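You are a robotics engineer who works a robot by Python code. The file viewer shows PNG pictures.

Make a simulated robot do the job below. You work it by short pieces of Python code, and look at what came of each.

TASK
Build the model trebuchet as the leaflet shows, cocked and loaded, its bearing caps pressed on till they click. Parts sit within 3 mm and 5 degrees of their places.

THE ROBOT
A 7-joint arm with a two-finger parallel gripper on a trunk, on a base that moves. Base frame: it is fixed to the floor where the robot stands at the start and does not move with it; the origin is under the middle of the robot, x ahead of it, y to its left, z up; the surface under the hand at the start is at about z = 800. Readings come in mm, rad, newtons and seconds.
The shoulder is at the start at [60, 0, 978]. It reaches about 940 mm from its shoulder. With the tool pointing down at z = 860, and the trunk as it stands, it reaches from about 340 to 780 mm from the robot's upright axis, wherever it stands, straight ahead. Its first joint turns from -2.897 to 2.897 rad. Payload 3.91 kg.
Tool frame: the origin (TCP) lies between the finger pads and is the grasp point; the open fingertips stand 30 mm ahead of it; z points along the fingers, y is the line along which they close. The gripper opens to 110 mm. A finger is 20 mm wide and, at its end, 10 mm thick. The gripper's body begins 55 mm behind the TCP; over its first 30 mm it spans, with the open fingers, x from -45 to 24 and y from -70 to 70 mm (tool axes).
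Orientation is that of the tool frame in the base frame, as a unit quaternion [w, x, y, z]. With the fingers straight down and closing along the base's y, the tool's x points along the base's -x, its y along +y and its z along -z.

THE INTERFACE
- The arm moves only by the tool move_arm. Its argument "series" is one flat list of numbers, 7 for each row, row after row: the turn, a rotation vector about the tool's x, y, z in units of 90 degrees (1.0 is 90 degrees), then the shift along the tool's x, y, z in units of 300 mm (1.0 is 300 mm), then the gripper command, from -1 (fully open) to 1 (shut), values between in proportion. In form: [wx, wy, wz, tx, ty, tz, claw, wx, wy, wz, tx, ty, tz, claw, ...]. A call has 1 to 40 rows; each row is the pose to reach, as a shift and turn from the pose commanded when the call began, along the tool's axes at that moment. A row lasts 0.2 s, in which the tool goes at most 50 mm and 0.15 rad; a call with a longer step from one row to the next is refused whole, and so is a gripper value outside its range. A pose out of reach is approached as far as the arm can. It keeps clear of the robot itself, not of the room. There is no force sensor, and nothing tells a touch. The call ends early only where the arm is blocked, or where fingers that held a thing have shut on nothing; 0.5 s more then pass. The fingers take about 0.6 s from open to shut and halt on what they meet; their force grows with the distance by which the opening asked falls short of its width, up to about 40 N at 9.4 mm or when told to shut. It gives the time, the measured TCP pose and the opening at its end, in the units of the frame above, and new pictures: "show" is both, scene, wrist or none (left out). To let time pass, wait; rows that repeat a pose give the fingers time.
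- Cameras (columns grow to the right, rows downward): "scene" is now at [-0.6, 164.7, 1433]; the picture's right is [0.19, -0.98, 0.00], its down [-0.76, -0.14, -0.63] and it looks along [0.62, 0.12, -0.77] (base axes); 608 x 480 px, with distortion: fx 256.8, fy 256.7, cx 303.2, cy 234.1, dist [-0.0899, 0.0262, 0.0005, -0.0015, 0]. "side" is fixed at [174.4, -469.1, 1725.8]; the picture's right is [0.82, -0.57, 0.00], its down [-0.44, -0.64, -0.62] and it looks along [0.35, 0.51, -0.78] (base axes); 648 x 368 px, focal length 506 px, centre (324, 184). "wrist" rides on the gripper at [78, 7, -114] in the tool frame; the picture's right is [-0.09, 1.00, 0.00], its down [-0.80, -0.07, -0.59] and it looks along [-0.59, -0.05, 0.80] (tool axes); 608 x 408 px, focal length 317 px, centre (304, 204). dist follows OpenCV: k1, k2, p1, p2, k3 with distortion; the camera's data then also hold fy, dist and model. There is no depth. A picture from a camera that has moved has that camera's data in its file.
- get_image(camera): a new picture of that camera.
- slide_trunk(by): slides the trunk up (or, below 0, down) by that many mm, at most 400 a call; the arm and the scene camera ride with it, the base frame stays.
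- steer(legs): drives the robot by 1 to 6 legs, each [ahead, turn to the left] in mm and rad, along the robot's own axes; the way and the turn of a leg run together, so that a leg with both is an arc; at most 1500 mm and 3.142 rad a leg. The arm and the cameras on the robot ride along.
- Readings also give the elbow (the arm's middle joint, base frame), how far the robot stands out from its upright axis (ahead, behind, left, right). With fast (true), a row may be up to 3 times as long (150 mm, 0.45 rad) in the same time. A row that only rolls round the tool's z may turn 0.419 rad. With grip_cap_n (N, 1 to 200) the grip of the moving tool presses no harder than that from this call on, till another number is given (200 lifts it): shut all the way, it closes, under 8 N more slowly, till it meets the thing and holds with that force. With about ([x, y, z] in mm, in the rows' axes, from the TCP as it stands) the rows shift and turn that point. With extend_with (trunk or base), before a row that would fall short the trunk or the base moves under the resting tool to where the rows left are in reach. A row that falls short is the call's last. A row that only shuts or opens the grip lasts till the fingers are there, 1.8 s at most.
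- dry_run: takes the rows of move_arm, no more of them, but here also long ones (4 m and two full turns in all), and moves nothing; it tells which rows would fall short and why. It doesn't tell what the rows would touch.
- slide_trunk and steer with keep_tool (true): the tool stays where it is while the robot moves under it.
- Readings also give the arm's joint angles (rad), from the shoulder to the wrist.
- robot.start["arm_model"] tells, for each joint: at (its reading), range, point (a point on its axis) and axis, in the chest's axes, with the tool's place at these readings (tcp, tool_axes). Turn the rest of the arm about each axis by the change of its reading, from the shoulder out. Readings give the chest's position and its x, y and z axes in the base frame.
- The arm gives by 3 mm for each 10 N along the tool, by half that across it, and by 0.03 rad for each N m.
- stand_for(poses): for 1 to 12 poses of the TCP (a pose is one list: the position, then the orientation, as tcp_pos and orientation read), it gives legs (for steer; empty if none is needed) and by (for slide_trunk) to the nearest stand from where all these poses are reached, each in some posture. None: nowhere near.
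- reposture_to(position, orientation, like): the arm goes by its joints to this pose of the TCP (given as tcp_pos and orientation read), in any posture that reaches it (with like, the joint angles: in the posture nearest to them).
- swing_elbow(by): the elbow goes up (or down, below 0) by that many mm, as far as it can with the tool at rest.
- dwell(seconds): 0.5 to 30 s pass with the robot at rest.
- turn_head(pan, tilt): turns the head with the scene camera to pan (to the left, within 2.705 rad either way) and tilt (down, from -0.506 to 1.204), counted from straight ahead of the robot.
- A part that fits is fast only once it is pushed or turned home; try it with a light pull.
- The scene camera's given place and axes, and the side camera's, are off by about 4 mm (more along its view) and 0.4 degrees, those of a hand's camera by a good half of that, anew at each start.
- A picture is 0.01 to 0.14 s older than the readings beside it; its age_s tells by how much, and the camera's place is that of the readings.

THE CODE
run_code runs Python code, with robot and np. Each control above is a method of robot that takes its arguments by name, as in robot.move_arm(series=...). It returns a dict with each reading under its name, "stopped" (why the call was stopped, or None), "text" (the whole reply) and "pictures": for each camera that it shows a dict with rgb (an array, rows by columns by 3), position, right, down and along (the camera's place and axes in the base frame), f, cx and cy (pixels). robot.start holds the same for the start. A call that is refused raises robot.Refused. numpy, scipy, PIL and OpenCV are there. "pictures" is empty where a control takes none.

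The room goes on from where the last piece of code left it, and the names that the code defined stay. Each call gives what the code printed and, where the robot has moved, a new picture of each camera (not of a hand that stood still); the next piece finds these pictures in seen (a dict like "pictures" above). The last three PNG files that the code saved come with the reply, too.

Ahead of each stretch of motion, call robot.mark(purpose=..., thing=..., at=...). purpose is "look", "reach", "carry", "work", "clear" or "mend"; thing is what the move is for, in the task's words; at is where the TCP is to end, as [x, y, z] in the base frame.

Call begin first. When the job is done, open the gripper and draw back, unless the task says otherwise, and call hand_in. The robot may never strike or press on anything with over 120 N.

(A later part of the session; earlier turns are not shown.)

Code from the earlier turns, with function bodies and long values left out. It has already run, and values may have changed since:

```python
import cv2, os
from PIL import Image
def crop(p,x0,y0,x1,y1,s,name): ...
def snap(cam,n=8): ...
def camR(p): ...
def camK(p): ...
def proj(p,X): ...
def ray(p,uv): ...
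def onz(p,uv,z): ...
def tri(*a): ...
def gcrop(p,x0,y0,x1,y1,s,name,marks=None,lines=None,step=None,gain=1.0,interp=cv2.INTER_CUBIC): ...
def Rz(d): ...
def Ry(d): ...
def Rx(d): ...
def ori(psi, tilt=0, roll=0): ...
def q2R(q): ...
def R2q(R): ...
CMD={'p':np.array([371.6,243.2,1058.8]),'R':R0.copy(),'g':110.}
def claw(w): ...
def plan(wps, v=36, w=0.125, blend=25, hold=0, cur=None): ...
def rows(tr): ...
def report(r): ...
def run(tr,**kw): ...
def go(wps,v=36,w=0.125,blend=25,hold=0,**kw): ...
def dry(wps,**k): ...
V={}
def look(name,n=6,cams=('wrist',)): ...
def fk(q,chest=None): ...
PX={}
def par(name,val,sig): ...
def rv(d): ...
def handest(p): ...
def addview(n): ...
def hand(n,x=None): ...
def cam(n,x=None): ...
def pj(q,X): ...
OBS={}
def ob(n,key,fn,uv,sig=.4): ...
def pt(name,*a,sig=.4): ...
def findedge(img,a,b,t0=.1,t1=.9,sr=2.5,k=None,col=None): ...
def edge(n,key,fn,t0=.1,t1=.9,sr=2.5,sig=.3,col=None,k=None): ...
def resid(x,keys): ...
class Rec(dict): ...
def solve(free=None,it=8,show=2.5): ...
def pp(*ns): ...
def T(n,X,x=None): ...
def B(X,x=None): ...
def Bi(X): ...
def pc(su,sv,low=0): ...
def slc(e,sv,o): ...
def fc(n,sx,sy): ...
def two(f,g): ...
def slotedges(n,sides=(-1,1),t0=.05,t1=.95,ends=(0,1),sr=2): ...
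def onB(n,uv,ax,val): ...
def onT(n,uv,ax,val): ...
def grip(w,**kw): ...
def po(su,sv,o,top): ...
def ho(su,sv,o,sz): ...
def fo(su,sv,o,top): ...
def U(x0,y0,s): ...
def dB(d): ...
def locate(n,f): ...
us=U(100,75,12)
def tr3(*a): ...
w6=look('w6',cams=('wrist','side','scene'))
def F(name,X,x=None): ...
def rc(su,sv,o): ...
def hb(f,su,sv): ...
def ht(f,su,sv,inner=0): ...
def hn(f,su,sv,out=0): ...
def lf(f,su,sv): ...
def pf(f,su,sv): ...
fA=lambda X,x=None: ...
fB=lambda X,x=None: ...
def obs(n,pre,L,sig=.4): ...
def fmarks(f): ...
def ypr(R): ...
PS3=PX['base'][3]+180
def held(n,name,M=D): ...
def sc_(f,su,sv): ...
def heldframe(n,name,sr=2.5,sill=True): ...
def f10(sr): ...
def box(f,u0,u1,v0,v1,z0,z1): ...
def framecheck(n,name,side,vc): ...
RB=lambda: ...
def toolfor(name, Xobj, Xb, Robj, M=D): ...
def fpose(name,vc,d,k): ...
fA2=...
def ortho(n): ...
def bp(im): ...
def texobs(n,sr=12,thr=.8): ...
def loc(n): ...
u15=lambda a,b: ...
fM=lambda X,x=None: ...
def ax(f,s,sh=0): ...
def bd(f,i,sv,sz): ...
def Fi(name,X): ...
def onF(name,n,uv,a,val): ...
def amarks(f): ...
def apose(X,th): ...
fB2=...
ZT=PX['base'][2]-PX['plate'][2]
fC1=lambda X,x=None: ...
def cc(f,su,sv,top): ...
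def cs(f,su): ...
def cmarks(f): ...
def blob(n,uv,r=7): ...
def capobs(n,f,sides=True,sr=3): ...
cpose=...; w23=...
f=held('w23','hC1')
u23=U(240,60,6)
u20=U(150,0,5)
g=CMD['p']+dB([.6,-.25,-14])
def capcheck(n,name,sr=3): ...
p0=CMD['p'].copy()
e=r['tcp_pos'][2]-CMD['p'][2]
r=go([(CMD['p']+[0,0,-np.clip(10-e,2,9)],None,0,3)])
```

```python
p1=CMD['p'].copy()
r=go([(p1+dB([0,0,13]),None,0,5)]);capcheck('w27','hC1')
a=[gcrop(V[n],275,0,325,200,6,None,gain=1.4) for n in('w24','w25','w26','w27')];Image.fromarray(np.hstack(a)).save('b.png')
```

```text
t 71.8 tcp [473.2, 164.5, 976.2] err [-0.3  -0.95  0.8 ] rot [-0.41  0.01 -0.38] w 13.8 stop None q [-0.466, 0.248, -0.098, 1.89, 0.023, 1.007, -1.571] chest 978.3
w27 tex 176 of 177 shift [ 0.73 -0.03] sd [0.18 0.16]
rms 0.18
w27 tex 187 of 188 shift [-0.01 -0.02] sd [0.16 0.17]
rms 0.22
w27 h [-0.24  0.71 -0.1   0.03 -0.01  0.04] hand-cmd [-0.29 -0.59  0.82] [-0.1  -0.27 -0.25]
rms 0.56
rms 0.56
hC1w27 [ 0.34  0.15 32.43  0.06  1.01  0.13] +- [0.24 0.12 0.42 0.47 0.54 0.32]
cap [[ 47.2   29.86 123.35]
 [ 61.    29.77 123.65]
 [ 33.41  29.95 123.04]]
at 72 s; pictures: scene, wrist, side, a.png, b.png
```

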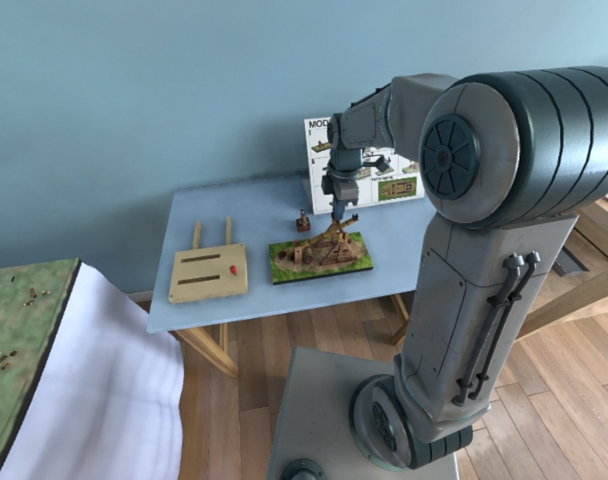

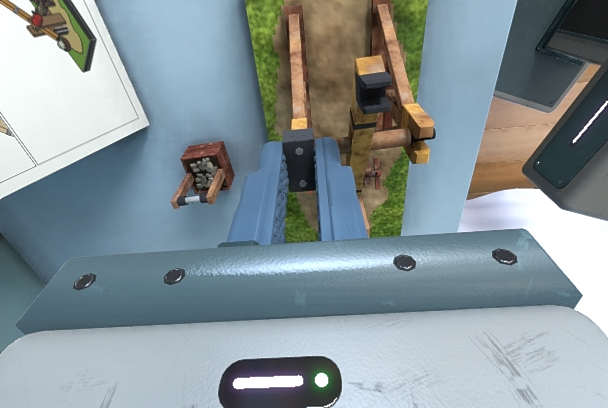

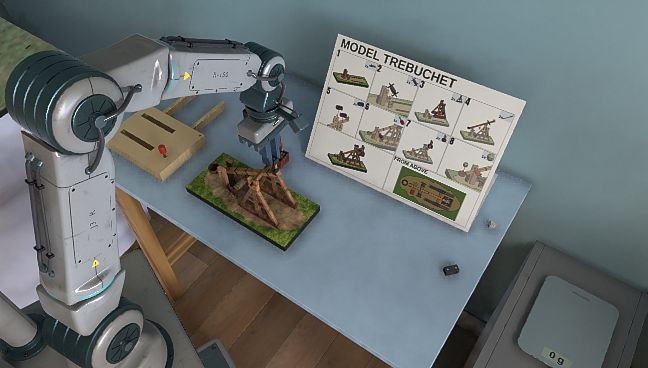

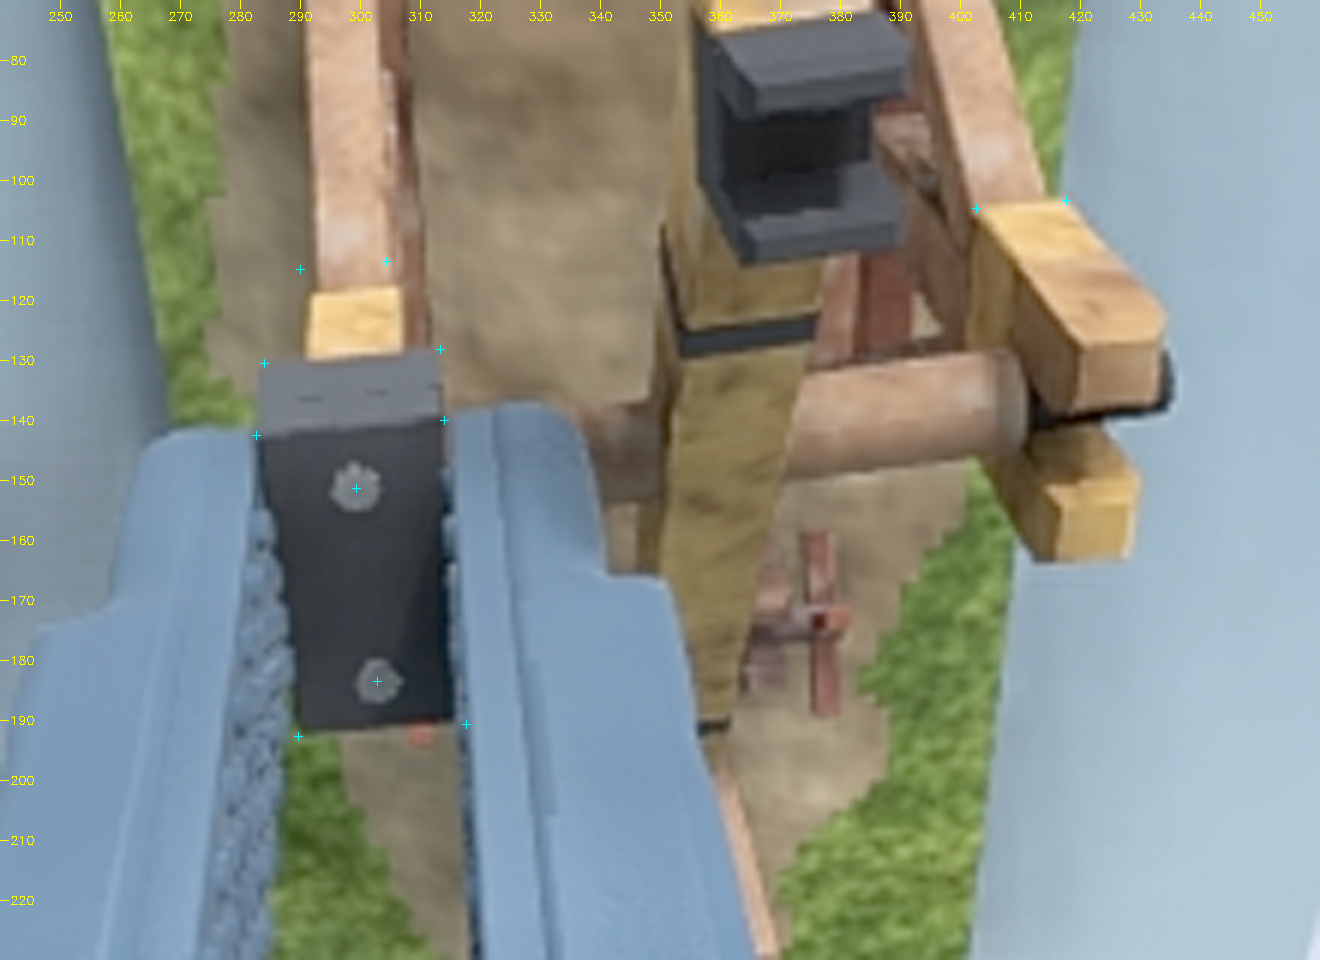

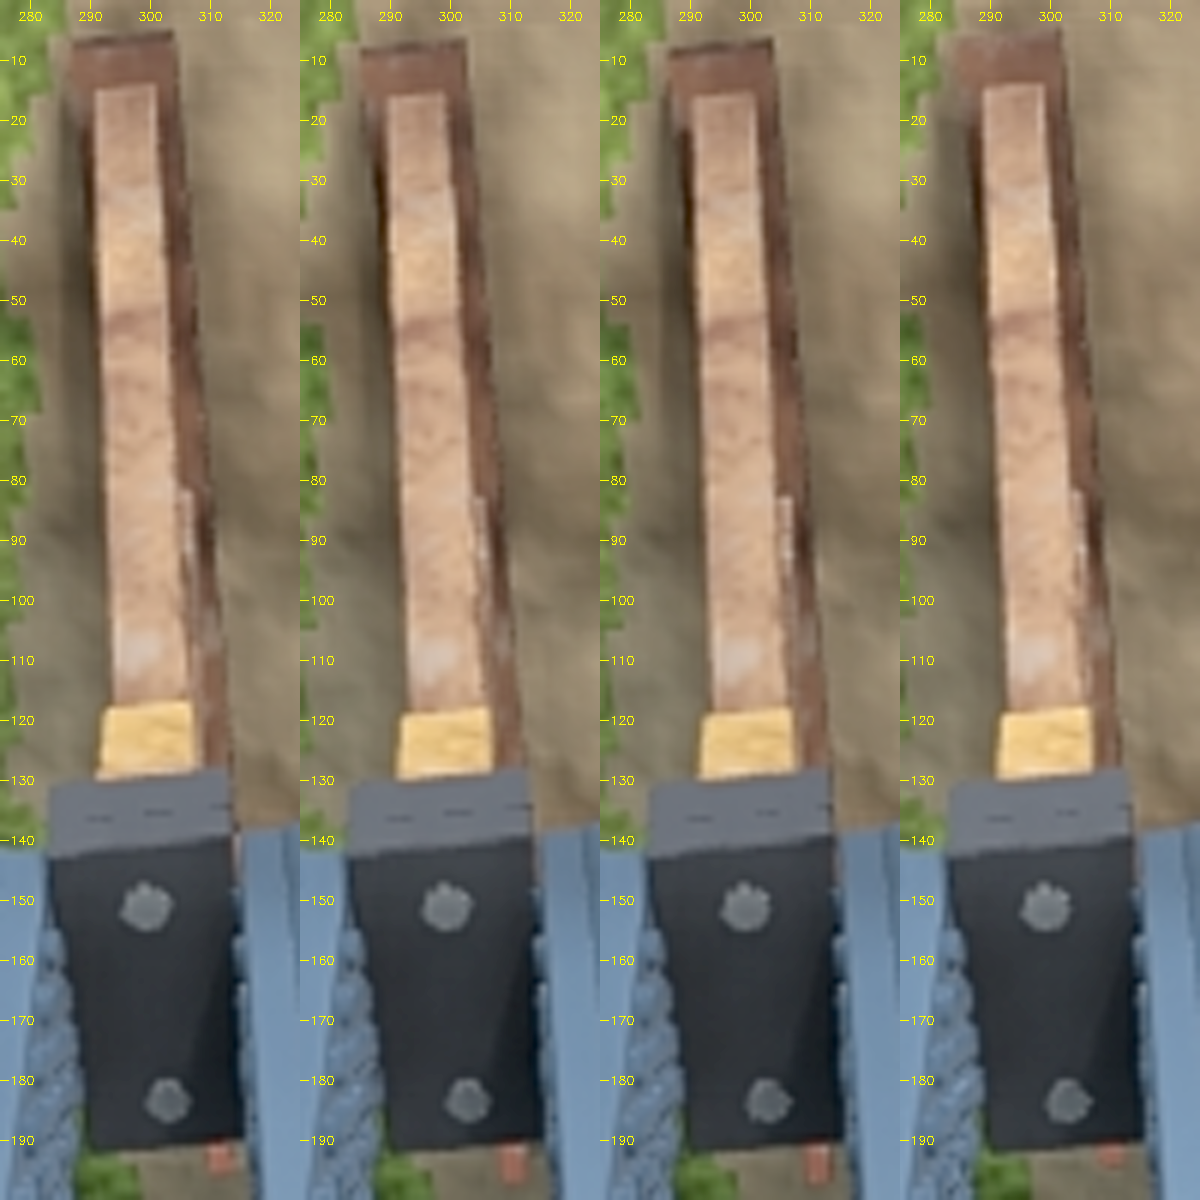

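```python
pt('LBL',('w0',(40+1105/4,884/4)),('w1',(130+281/4,872/4)),('w10',(151,123.5)),('w0_side',(305,156)),('w0_scene',(314,215)),sig=.7)
pt('LBR',('w21',(114,166)),('w0_side',(467.6,232.4)),('w0_scene',(424.5,197)),sig=.7)
pt('LTL',('w0_side',(338.4,33.4)),('w0_scene',(303.7,119.5)),sig=.5)
solve(['LBL','LBR','LTL'])
ex=PX['LBR']-PX['LBL'];ex/=np.linalg.norm(ex);ey=PX['LTL']-PX['LBL'];ey-=ex*(ey@ex);ey/=np.linalg.norm(ey)
def leaf(n,x0,x1,y0,y1,s):
    a,b=np.meshgrid(np.arange(x0,x1,1/s),np.arange(y1,y0,-1/s));u=pj(cam(n),PX['LBL']+np.outer(a.ravel(),ex)+np.outer(b.ravel(),ey))-.5
    return cv2.remap(V[n]['rgb'],u[:,0].reshape(a.shape).astype(np.float32),u[:,1].reshape(a.shape).astype(np.float32),cv2.INTER_LANCZOS4)
L1=leaf('w1',50,170,5,95,12);Image.fromarray(L1).save('a.png')
Image.fromarray(leaf('w23',50,130,5,75,14)).save('b.png')
```

```text
rms 0.42
at 72 s; pictures: a.png, b.png
```

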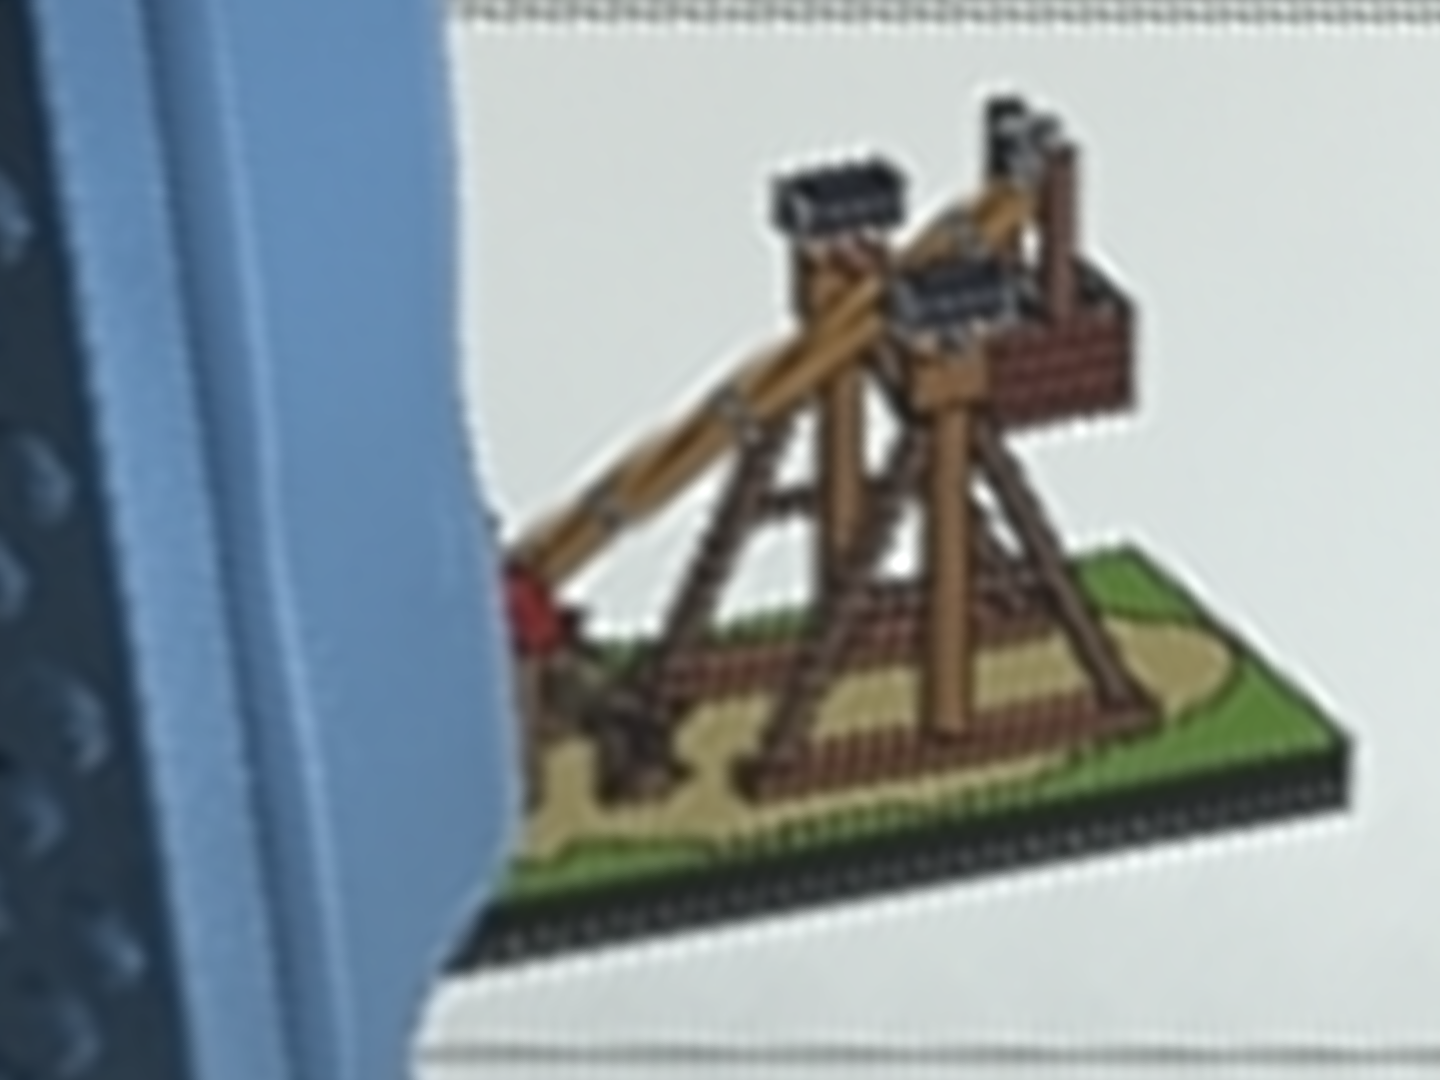

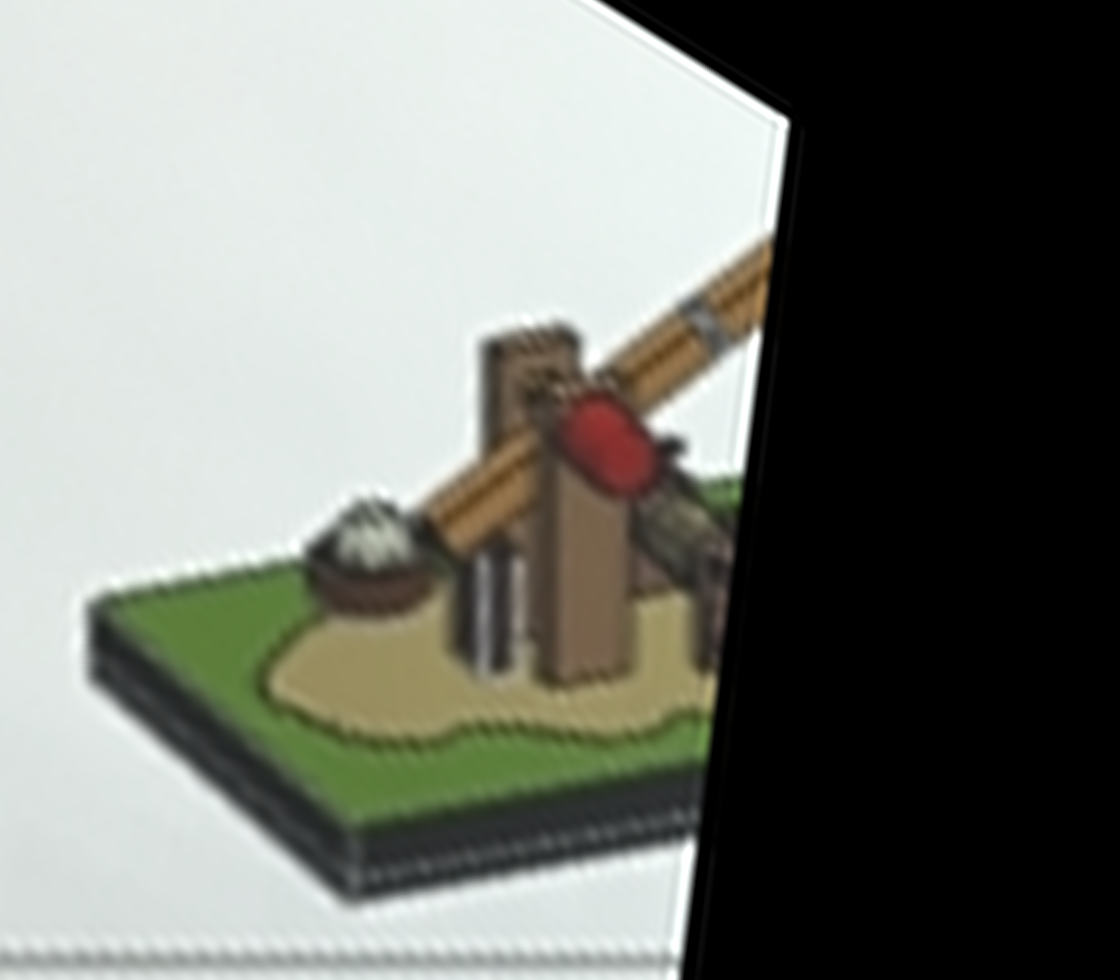

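```python
r=go([(p1+dB([0,.3,6]),None,0,4)])
pz=p1+dB([0,.3,9.5]);R=CMD['R']
r=run([(pz,R,0)])
robot.mark(purpose='clear',thing='first bearing cap',at=list(pz+[0,0,60]))
r=grip(23)
q=cam('w0_side');off=PX['c1'][:3]+[0,0,12.7]-onz(q,(412,236.05),ZT+12.7);c2=onz(q,(451.85,268.55),ZT+12.7)+off;ps2=158.25-180-.5;print(c2,off)
Rc=ori(ps2)
robot.mark(purpose='reach',thing='second bearing cap',at=[c2[0],c2[1],835])
r=go([(pz+[0,0,25],R,23,20),(pz+dB([15,8,70]),ori(PS3-12),26),(B([330,70,165]),ori(10),32),([c2[0],c2[1],915],Rc,36),([c2[0],c2[1],870],Rc,36,25)],blend=22,w=.14)
w28=look('w28',cams=('wrist','side','scene'));addview('w28')
par('c2',[c2[0],c2[1],ZT,ps2+180],np.array([3,3,.3,5]));fC2=lambda X,x=None:F('c2',X,x)
gcrop(cam('w28'),250,90,350,180,10,'a.png',marks=cmarks(fC2),gain=2)
gcrop(V['w28_side'],195,145,300,235,12,'b.png',gain=1.3)
```

```text
t 72.6 tcp [473.5, 164.8, 972.7] err [-0.28 -0.75  4.3 ] rot [ 0.    0.   -0.22] w 13.8 stop None q [-0.463, 0.255, -0.098, 1.894, 0.028, 0.998, -1.578] chest 978.6
t 73.1 tcp [473.6, 165.6, 972.3] err [-0.18  0.05  0.4 ] rot [-0.07 -0.09 -0.22] w 13.8 stop None q [-0.464, 0.253, -0.096, 1.894, 0.026, 1.0, -1.574] chest 978.3
t 73.9 tcp [473.7, 165.8, 971.8] err [-0.08  0.25 -0.1 ] rot [-0.07 -0.09 -0.22] w 22.8 stop None q [-0.464, 0.255, -0.096, 1.894, 0.026, 0.997, -1.574] chest 978.4
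[ 673.25 -191.67  815.05] [-0.2  -0.05 -0.  ]
t 78.5 tcp [672.6, -192.7, 870.5] err [-0.65 -1.03  0.5 ] rot [0.  0.  0.1] w 34.4 stop None q [0.016, 0.923, -0.559, 1.173, 0.475, 1.171, -0.188] chest 977.8
at 79 s; pictures: scene, wrist, side, a.png, b.png
```

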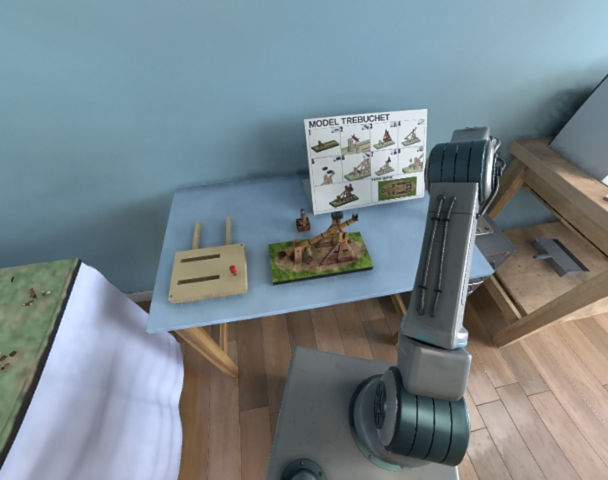

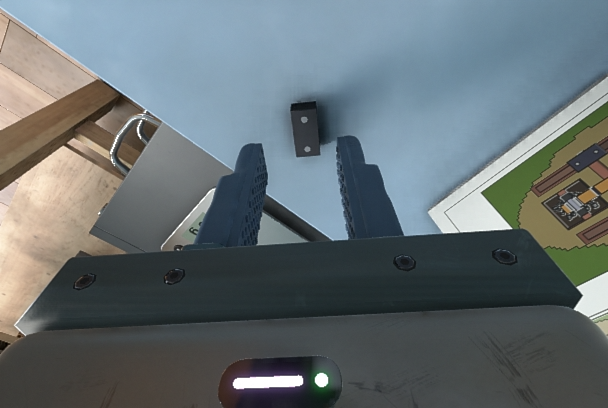

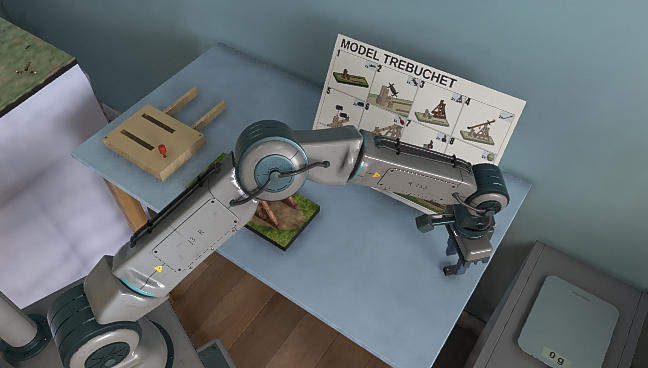

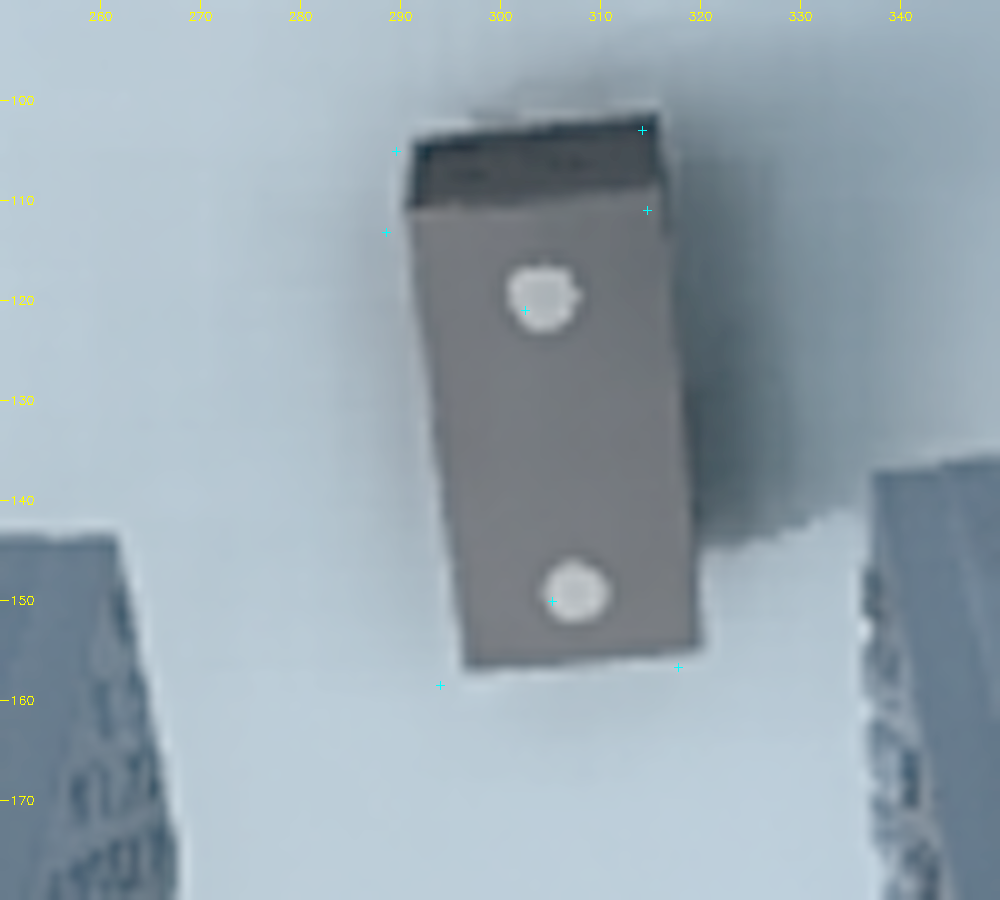

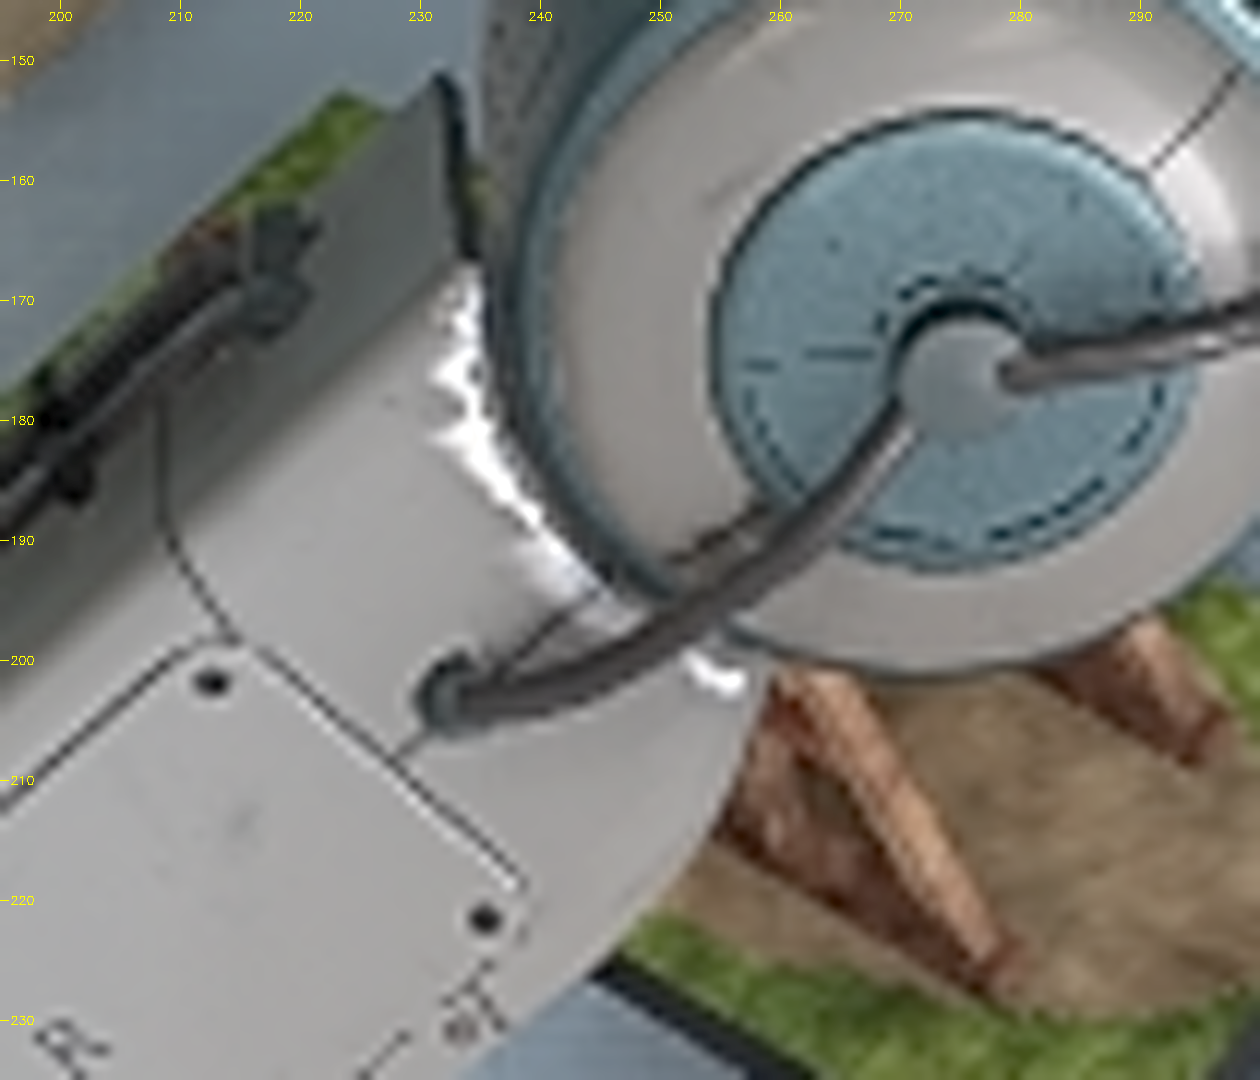

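```python
capobs('w28',fC2,sr=3.5);solve(['c2'],show=9);capobs('w28',fC2,sr=1.5);solve(['c2']);pp('c2')
Rc=ori(PX['c2'][3]-180);g=PX['c2'][:3]+[.3,.6,32.7]
r=go([(g+[0,0,12],Rc,28,16),(g,Rc,26,8)],blend=5)
w29=look('w29');addview('w29');capobs('w29',fC2);solve(['c2','h_w28','h_w29'],show=9);capobs('w29',fC2,sr=1.5);solve(['c2','h_w28','h_w29'])
t,R=hand('w29');o=R.T@(PX['c2'][:3]-t);print(o)
if abs(o[0])<2 and abs(o[1])<2 and 31<o[2]<34.5:
    r=grip(0)
    par('hC2',[o[0],0.1,o[2],0,0,0],np.array([.5,.3,.4,.3,1,.3]));R180=Rz(180)
    if 11<r['gripper_width']<15:
        robot.mark(purpose='carry',thing='second bearing cap',at=list(cpose('hC2',[47.4,-31,119.5],R180)[0]))
        r=go([(CMD['p']+[0,0,35],None,0,20),(B([290,20,180]),ori(-45),0),cpose('hC2',[115,-40,178],R180),cpose('hC2',[50,-31,165],R180),cpose('hC2',[47.4,-31,133],R180)+(12,)],blend=25)
        w30=look('w30',cams=('wrist','side','scene'));addview('w30');loc('w30')
        gcrop(cam('w30'),240,0,460,240,5,'b.png',marks=cmarks(held('w30','hC2'))+[g_(PX) for g_ in(hb(fB2,-1,1),hb(fB2,-1,-1),ht(fB2,-1,1),ht(fB2,-1,-1),lf(fB2,-1,1),lf(fB2,-1,-1))],gain=1.5)
Image.fromarray(leaf('w28',290,400,0,95,10)).save('a.png')
```

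```text
rms 0.77
rms 0.67
c2 [ 673.14 -190.29  802.41  159.02] +- [0.12 0.07 0.28 0.34]
t 79.9 tcp [674.1, -189.8, 834.0] err [ 0.66 -0.11 -1.11] rot [ 0.02  0.11 -0.22] w 27.4 stop None q [0.019, 0.962, -0.534, 1.199, 0.485, 1.105, -0.209] chest 977.4
rms 1.06
rms 1.11
[ 0.87 -0.54 32.21]
t 80.5 tcp [674.2, -189.8, 833.7] err [ 0.76 -0.11 -1.41] rot [ 0.02  0.11 -0.22] w 13.5 stop None q [0.019, 0.962, -0.534, 1.199, 0.485, 1.105, -0.209] chest 977.4
t 84.8 tcp [416.5, 142.9, 985.5] err [ 0.26  0.61 -0.15] rot [-0.28  0.2  -0.06] w 13.5 stop None q [-1.101, 0.126, -0.771, 2.066, 0.101, 0.99, 1.489] chest 977.7
w30 tex 52 of 52 shift [ 0.8  -0.23] sd [0.11 0.14]
rms 0.31
w30 tex 59 of 59 shift [ 0.02 -0.  ] sd [0.14 0.19]
rms 0.39
w30 h [-0.08  0.67  0.14  0.06 -0.   -0.01] hand-cmd [-1.    1.08 -0.24] [-0.18 -0.2  -0.16]
at 85 s; pictures: scene, wrist, side, b.png, a.png
```

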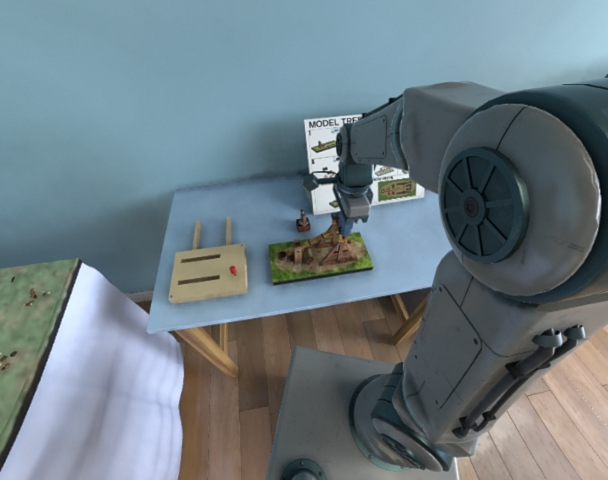

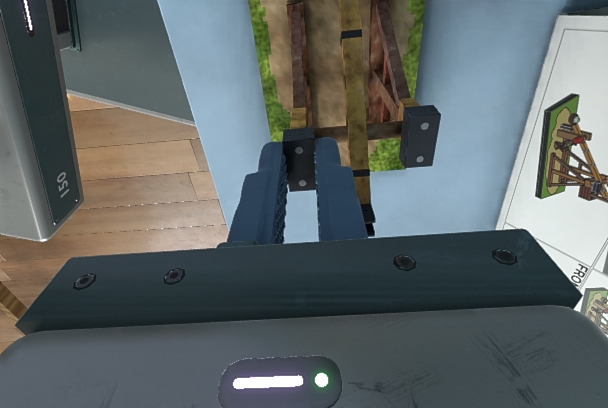

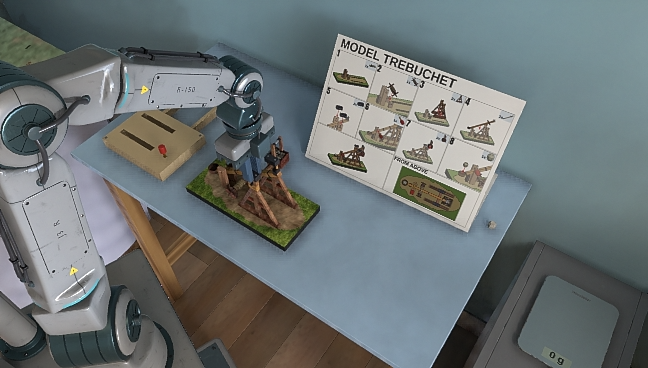

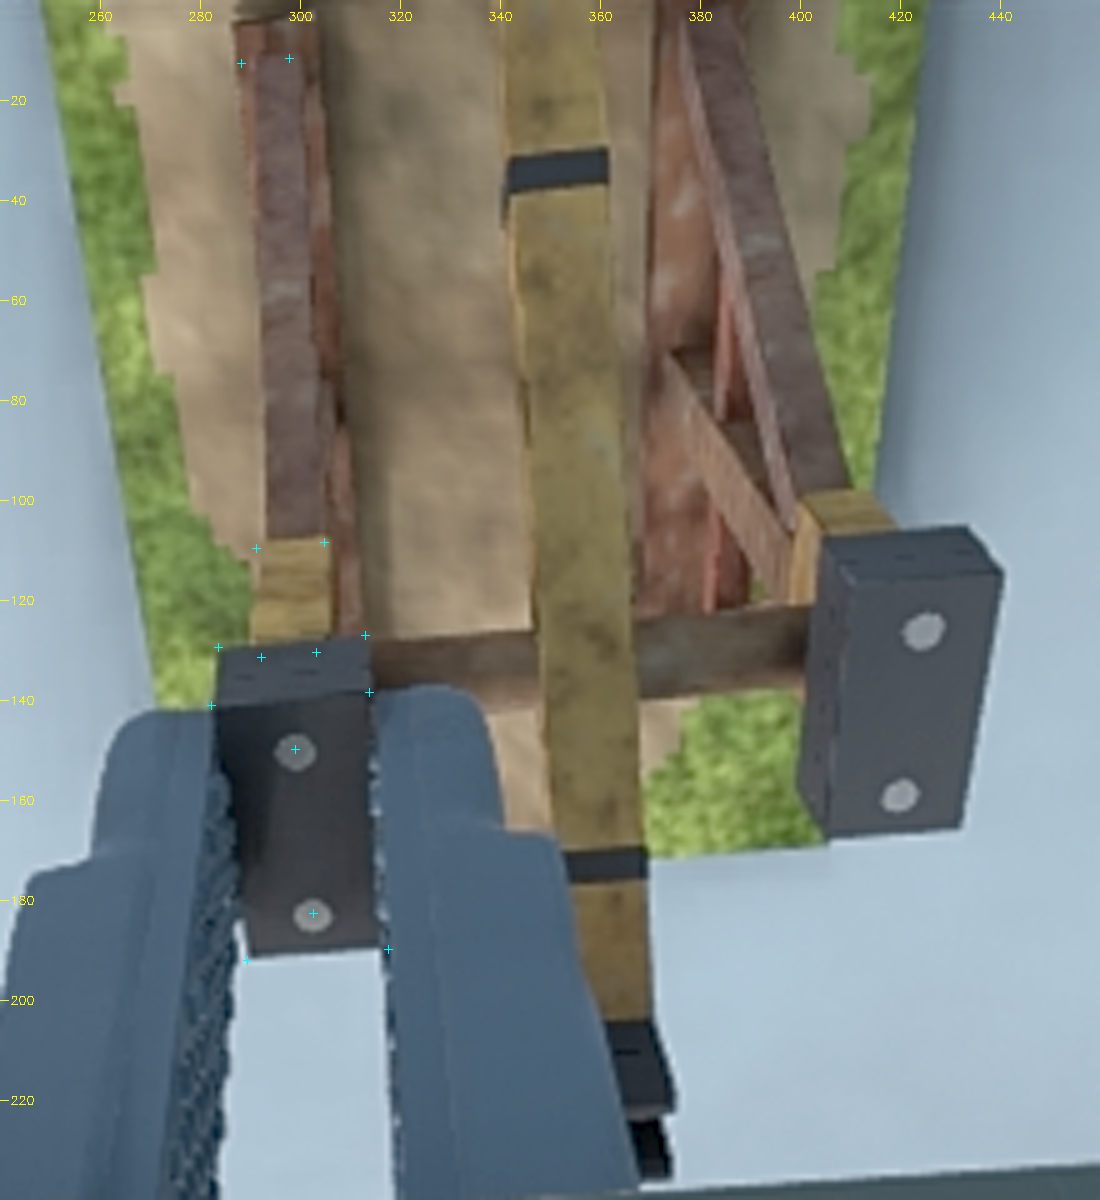

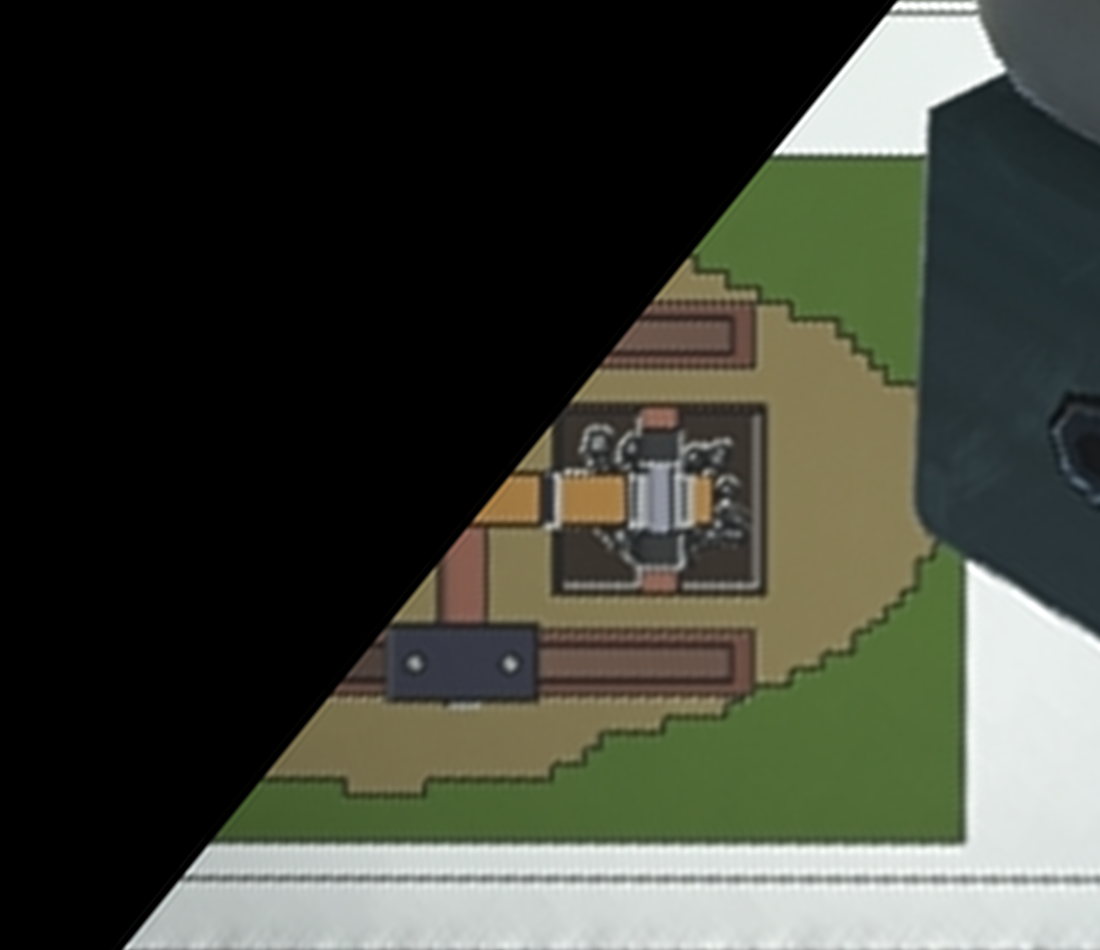

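```python
f=held('w30','hC2');capobs('w30',f,sides=False);solve(['hC2']);pp('hC2');print('cap',Bi(f([0,0,0])))
def headedge(n,y0):
    im=V[n]['rgbf'];l=findedge(im,np.array([292.,y0+2]),np.array([291.,y0+17]),0,1,3,k=3);r_=findedge(im,np.array([306.5,y0+2]),np.array([306.5,y0+17]),0,1,2.5,k=3,col=(1,.5,-1.5));t=findedge(im,np.array([294.,y0]),np.array([304.,y0-.7]),0,1,3,k=2,col=(1,.5,-1.5))
    print(n,l.ravel(),r_.ravel(),t.ravel());return (l[0,0]+r_[0,0])/2,t[:,1].mean()
for n,y0 in(('w23',106),('w30',108)):
    uv=headedge(n,y0);print(uv,onB(n,uv,2,96),Bi(hand(n)[0]))
a=gcrop(w23,275,90,325,150,12,None,gain=1.5);b=gcrop(w30,275,90,325,150,12,None,gain=2);Image.fromarray(np.hstack([a,b])).save('a.png')
print('far cap studs',onB('w30',blob('w30',np.array([424.7,126.2])),2,132.1),onB('w30',blob('w30',np.array([420,159.2])),2,132.1))
```

```text
rms 1.25
hC2 [ 1.04  0.15 32.06  0.04  1.21  0.07] +- [0.2  0.09 0.31 0.29 0.5  0.25]
cap [ 46.34 -29.97 132.91]
w23 [292.39 110.54 291.69 115.51 290.95 120.49] [306.74 110.5  306.93 115.5  306.87 120.5 ] [296.51 106.02 301.5  105.48]
(np.float64(299.564888203685), np.float64(105.7463248896058)) [58.37 31.44 96.  ] [ 46.02  31.37 166.47]
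w30 [290.31 112.4  290.27 117.42 290.26 122.44] [305.87 112.5  305.94 117.5  306.08 122.5 ] [296.52 108.04 301.51 107.59]
(np.float64(298.0871397127987), np.float64(107.81426187596941)) [ 35.93 -31.11  96.  ] [ 47.27 -30.02 164.97]
far cap studs [ 37.37  30.22 132.1 ] [ 55.18  30.21 132.1 ]
at 85 s; pictures: a.png
```

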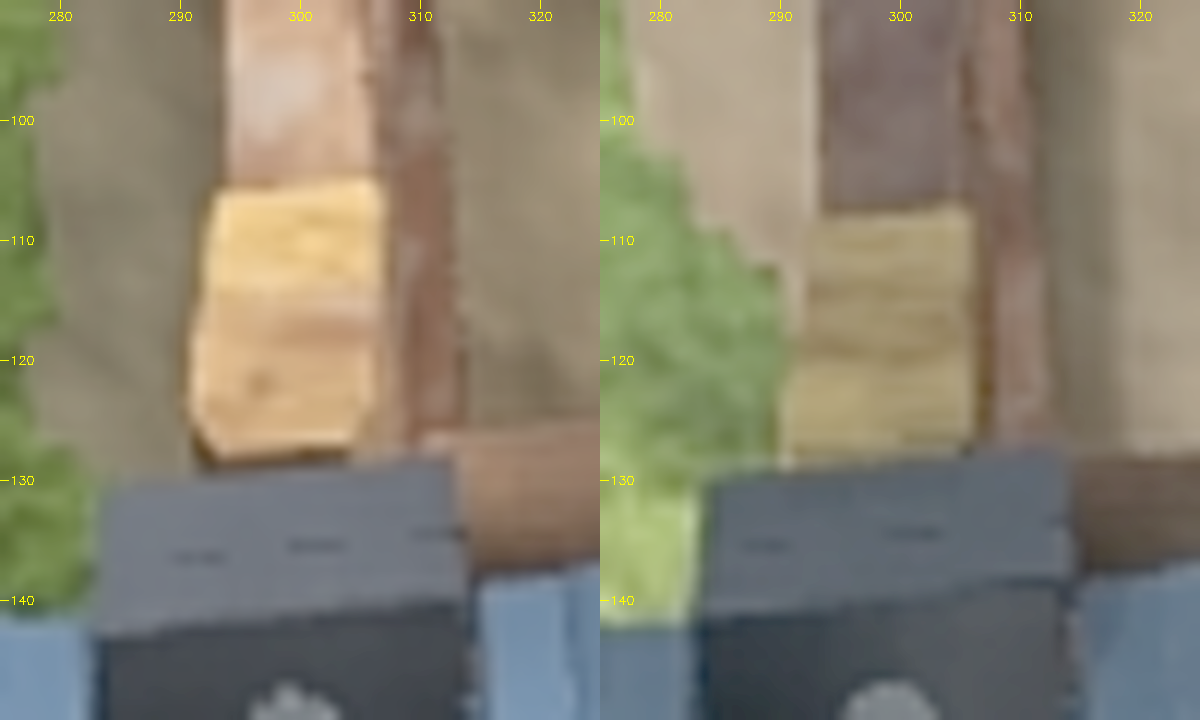

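```python
g=CMD['p']+dB([.4,-.6,-12.6])
r=go([(g+[0,0,6],None,0,5),(g,None,0,3)],blend=2);capcheck('w31','hC2')
z31=Bi(held('w31','hC2w31')([0,0,0]))[2]
if z31<121.7:
    robot.mark(purpose='work',thing='second bearing cap',at=list(g-[0,0,1]))
    p1=g+dB([-.2,0,-10.5]);r=go([(p1,None,0,3)]);capcheck('w32','hC2')
```

```text
t 86.1 tcp [416.1, 142.9, 972.8] err [ 0.28  1.19 -0.25] rot [-0.03  0.16 -0.06] w 13.5 stop None q [-1.091, 0.143, -0.766, 2.089, 0.119, 0.955, 1.471] chest 977.7
w31 tex 53 of 53 shift [ 0.22 -0.23] sd [0.1 0.2]
rms 0.33
w31 tex 60 of 60 shift [ 0.01 -0.  ] sd [0.11 0.26]
rms 0.47
w31 h [ 0.07  0.37  0.46  0.03 -0.02  0.04] hand-cmd [-1.39  0.59  0.34] [-0.11 -0.07 -0.08]
rms 0.74
rms 0.74
hC2w31 [ 0.95  0.14 32.09  0.03  1.24  0.23] +- [0.24 0.12 0.43 0.47 0.54 0.32]
cap [[ 46.38 -31.03 120.86]
 [ 32.58 -30.95 121.14]
 [ 60.17 -31.11 120.58]]
t 87.2 tcp [415.4, 142.5, 971.6] err [-0.35  0.61  9.05] rot [ 0.25 -0.04 -0.06] w 13.5 stop None q [-1.084, 0.15, -0.763, 2.089, 0.129, 0.948, 1.461] chest 978.2
w32 tex 53 of 53 shift [0.1  0.18] sd [0.14 0.22]
rms 0.36
w32 tex 62 of 62 shift [-0.01  0.01] sd [0.11 0.24]
rms 0.45
w32 h [-0.23  0.18  0.54  0.01 -0.    0.06] hand-cmd [-1.15  0.83  9.44] [ 0.1   0.1  -0.06]
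rms 0.74
rms 0.74
hC2w32 [ 1.06  0.15 31.95  0.04  1.28  0.22] +- [0.24 0.12 0.43 0.47 0.53 0.32]
cap [[ 46.2  -30.66 119.6 ]
 [ 32.4  -30.59 119.93]
 [ 59.99 -30.73 119.26]]
at 87 s; pictures: scene, wrist, side, a.png
```

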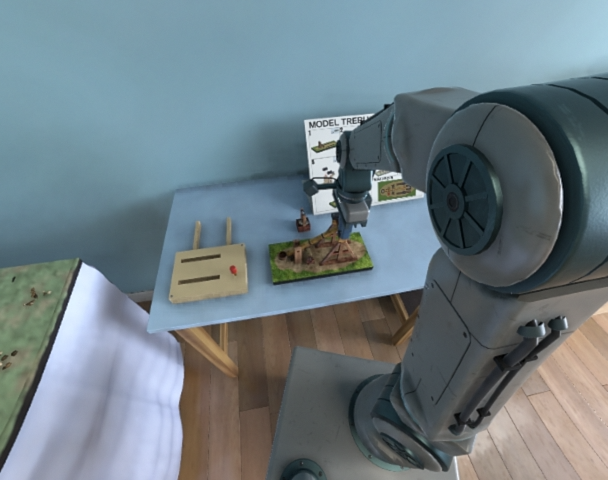

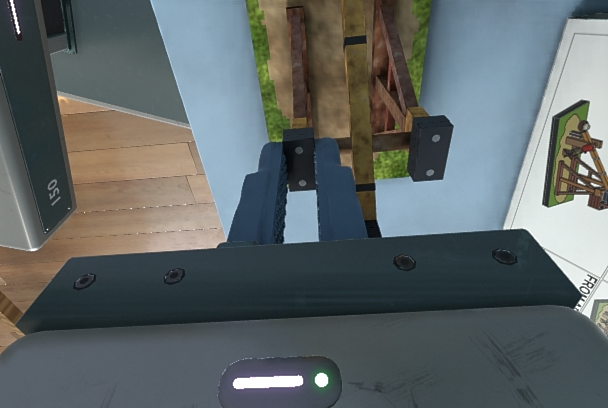

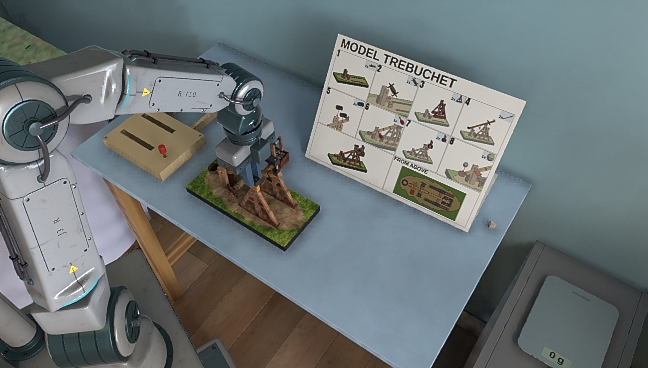

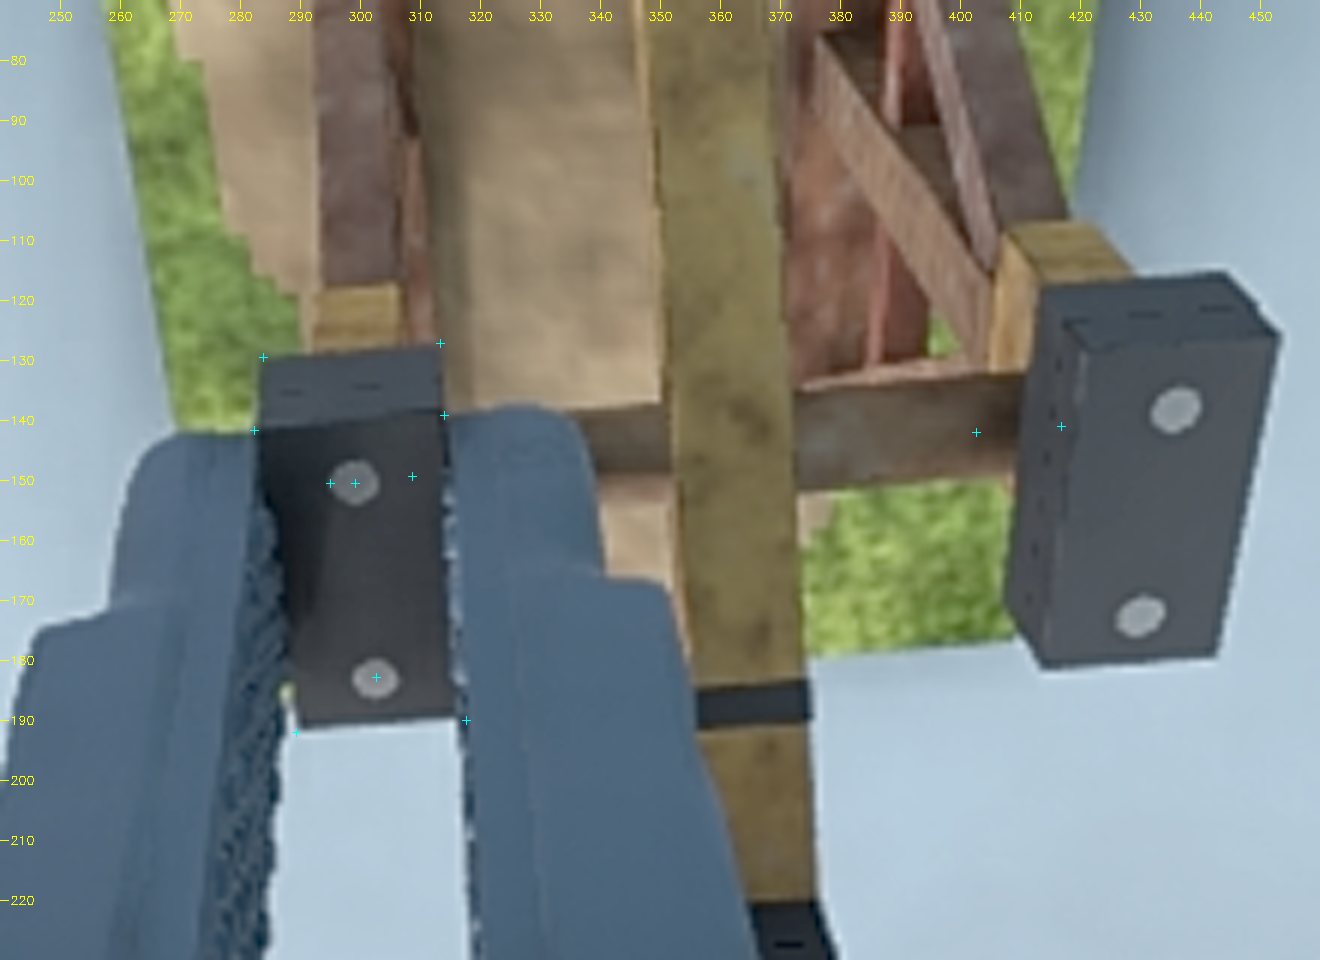

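```python
r=go([(p1+dB([0,0,12]),None,0,5)]);capcheck('w33','hC2')
a=[gcrop(V[n],275,0,325,200,6,None,gain=1.6) for n in('w31','w32','w33')];Image.fromarray(np.hstack(a)).save('b.png')
gcrop(w6,250,0,290,45,20,'c.png')
X,e=tr3(('w6',(268.7,23.5)),('w0_side',us(738,858)),('w0_scene',(232.7,267.8)));print(X,Bi(X),Fi('rack',X),e)
```

```text
t 88.5 tcp [416.1, 141.6, 973.4] err [ 0.35 -0.29 -1.15] rot [ 0.32  0.06 -0.06] w 13.5 stop None q [-1.082, 0.14, -0.761, 2.089, 0.124, 0.955, 1.463] chest 978.2
w33 tex 52 of 52 shift [0.41 0.08] sd [0.09 0.16]
rms 0.32
w33 tex 54 of 54 shift [ 0.03 -0.  ] sd [0.1  0.19]
rms 0.39
w33 h [-0.22  0.3   0.16  0.03  0.01  0.02] hand-cmd [-0.16  0.37 -0.73] [ 0.02  0.31 -0.06]
rms 0.78
rms 0.78
hC2w33 [ 1.07  0.16 31.94  0.07  1.32  0.26] +- [0.25 0.12 0.43 0.47 0.53 0.32]
cap [[ 47.07 -31.16 121.44]
 [ 33.27 -31.08 121.83]
 [ 60.86 -31.23 121.04]]
[314.23 411.31 866.19] [-239.43  -30.76   45.75] [ 98.1  -35.71  36.6 ] [array([-1.1, -0.2]), array([-0., -0.]), array([-0.3,  0.2])]
at 89 s; pictures: scene, wrist, side, a.png, b.png, c.png
```

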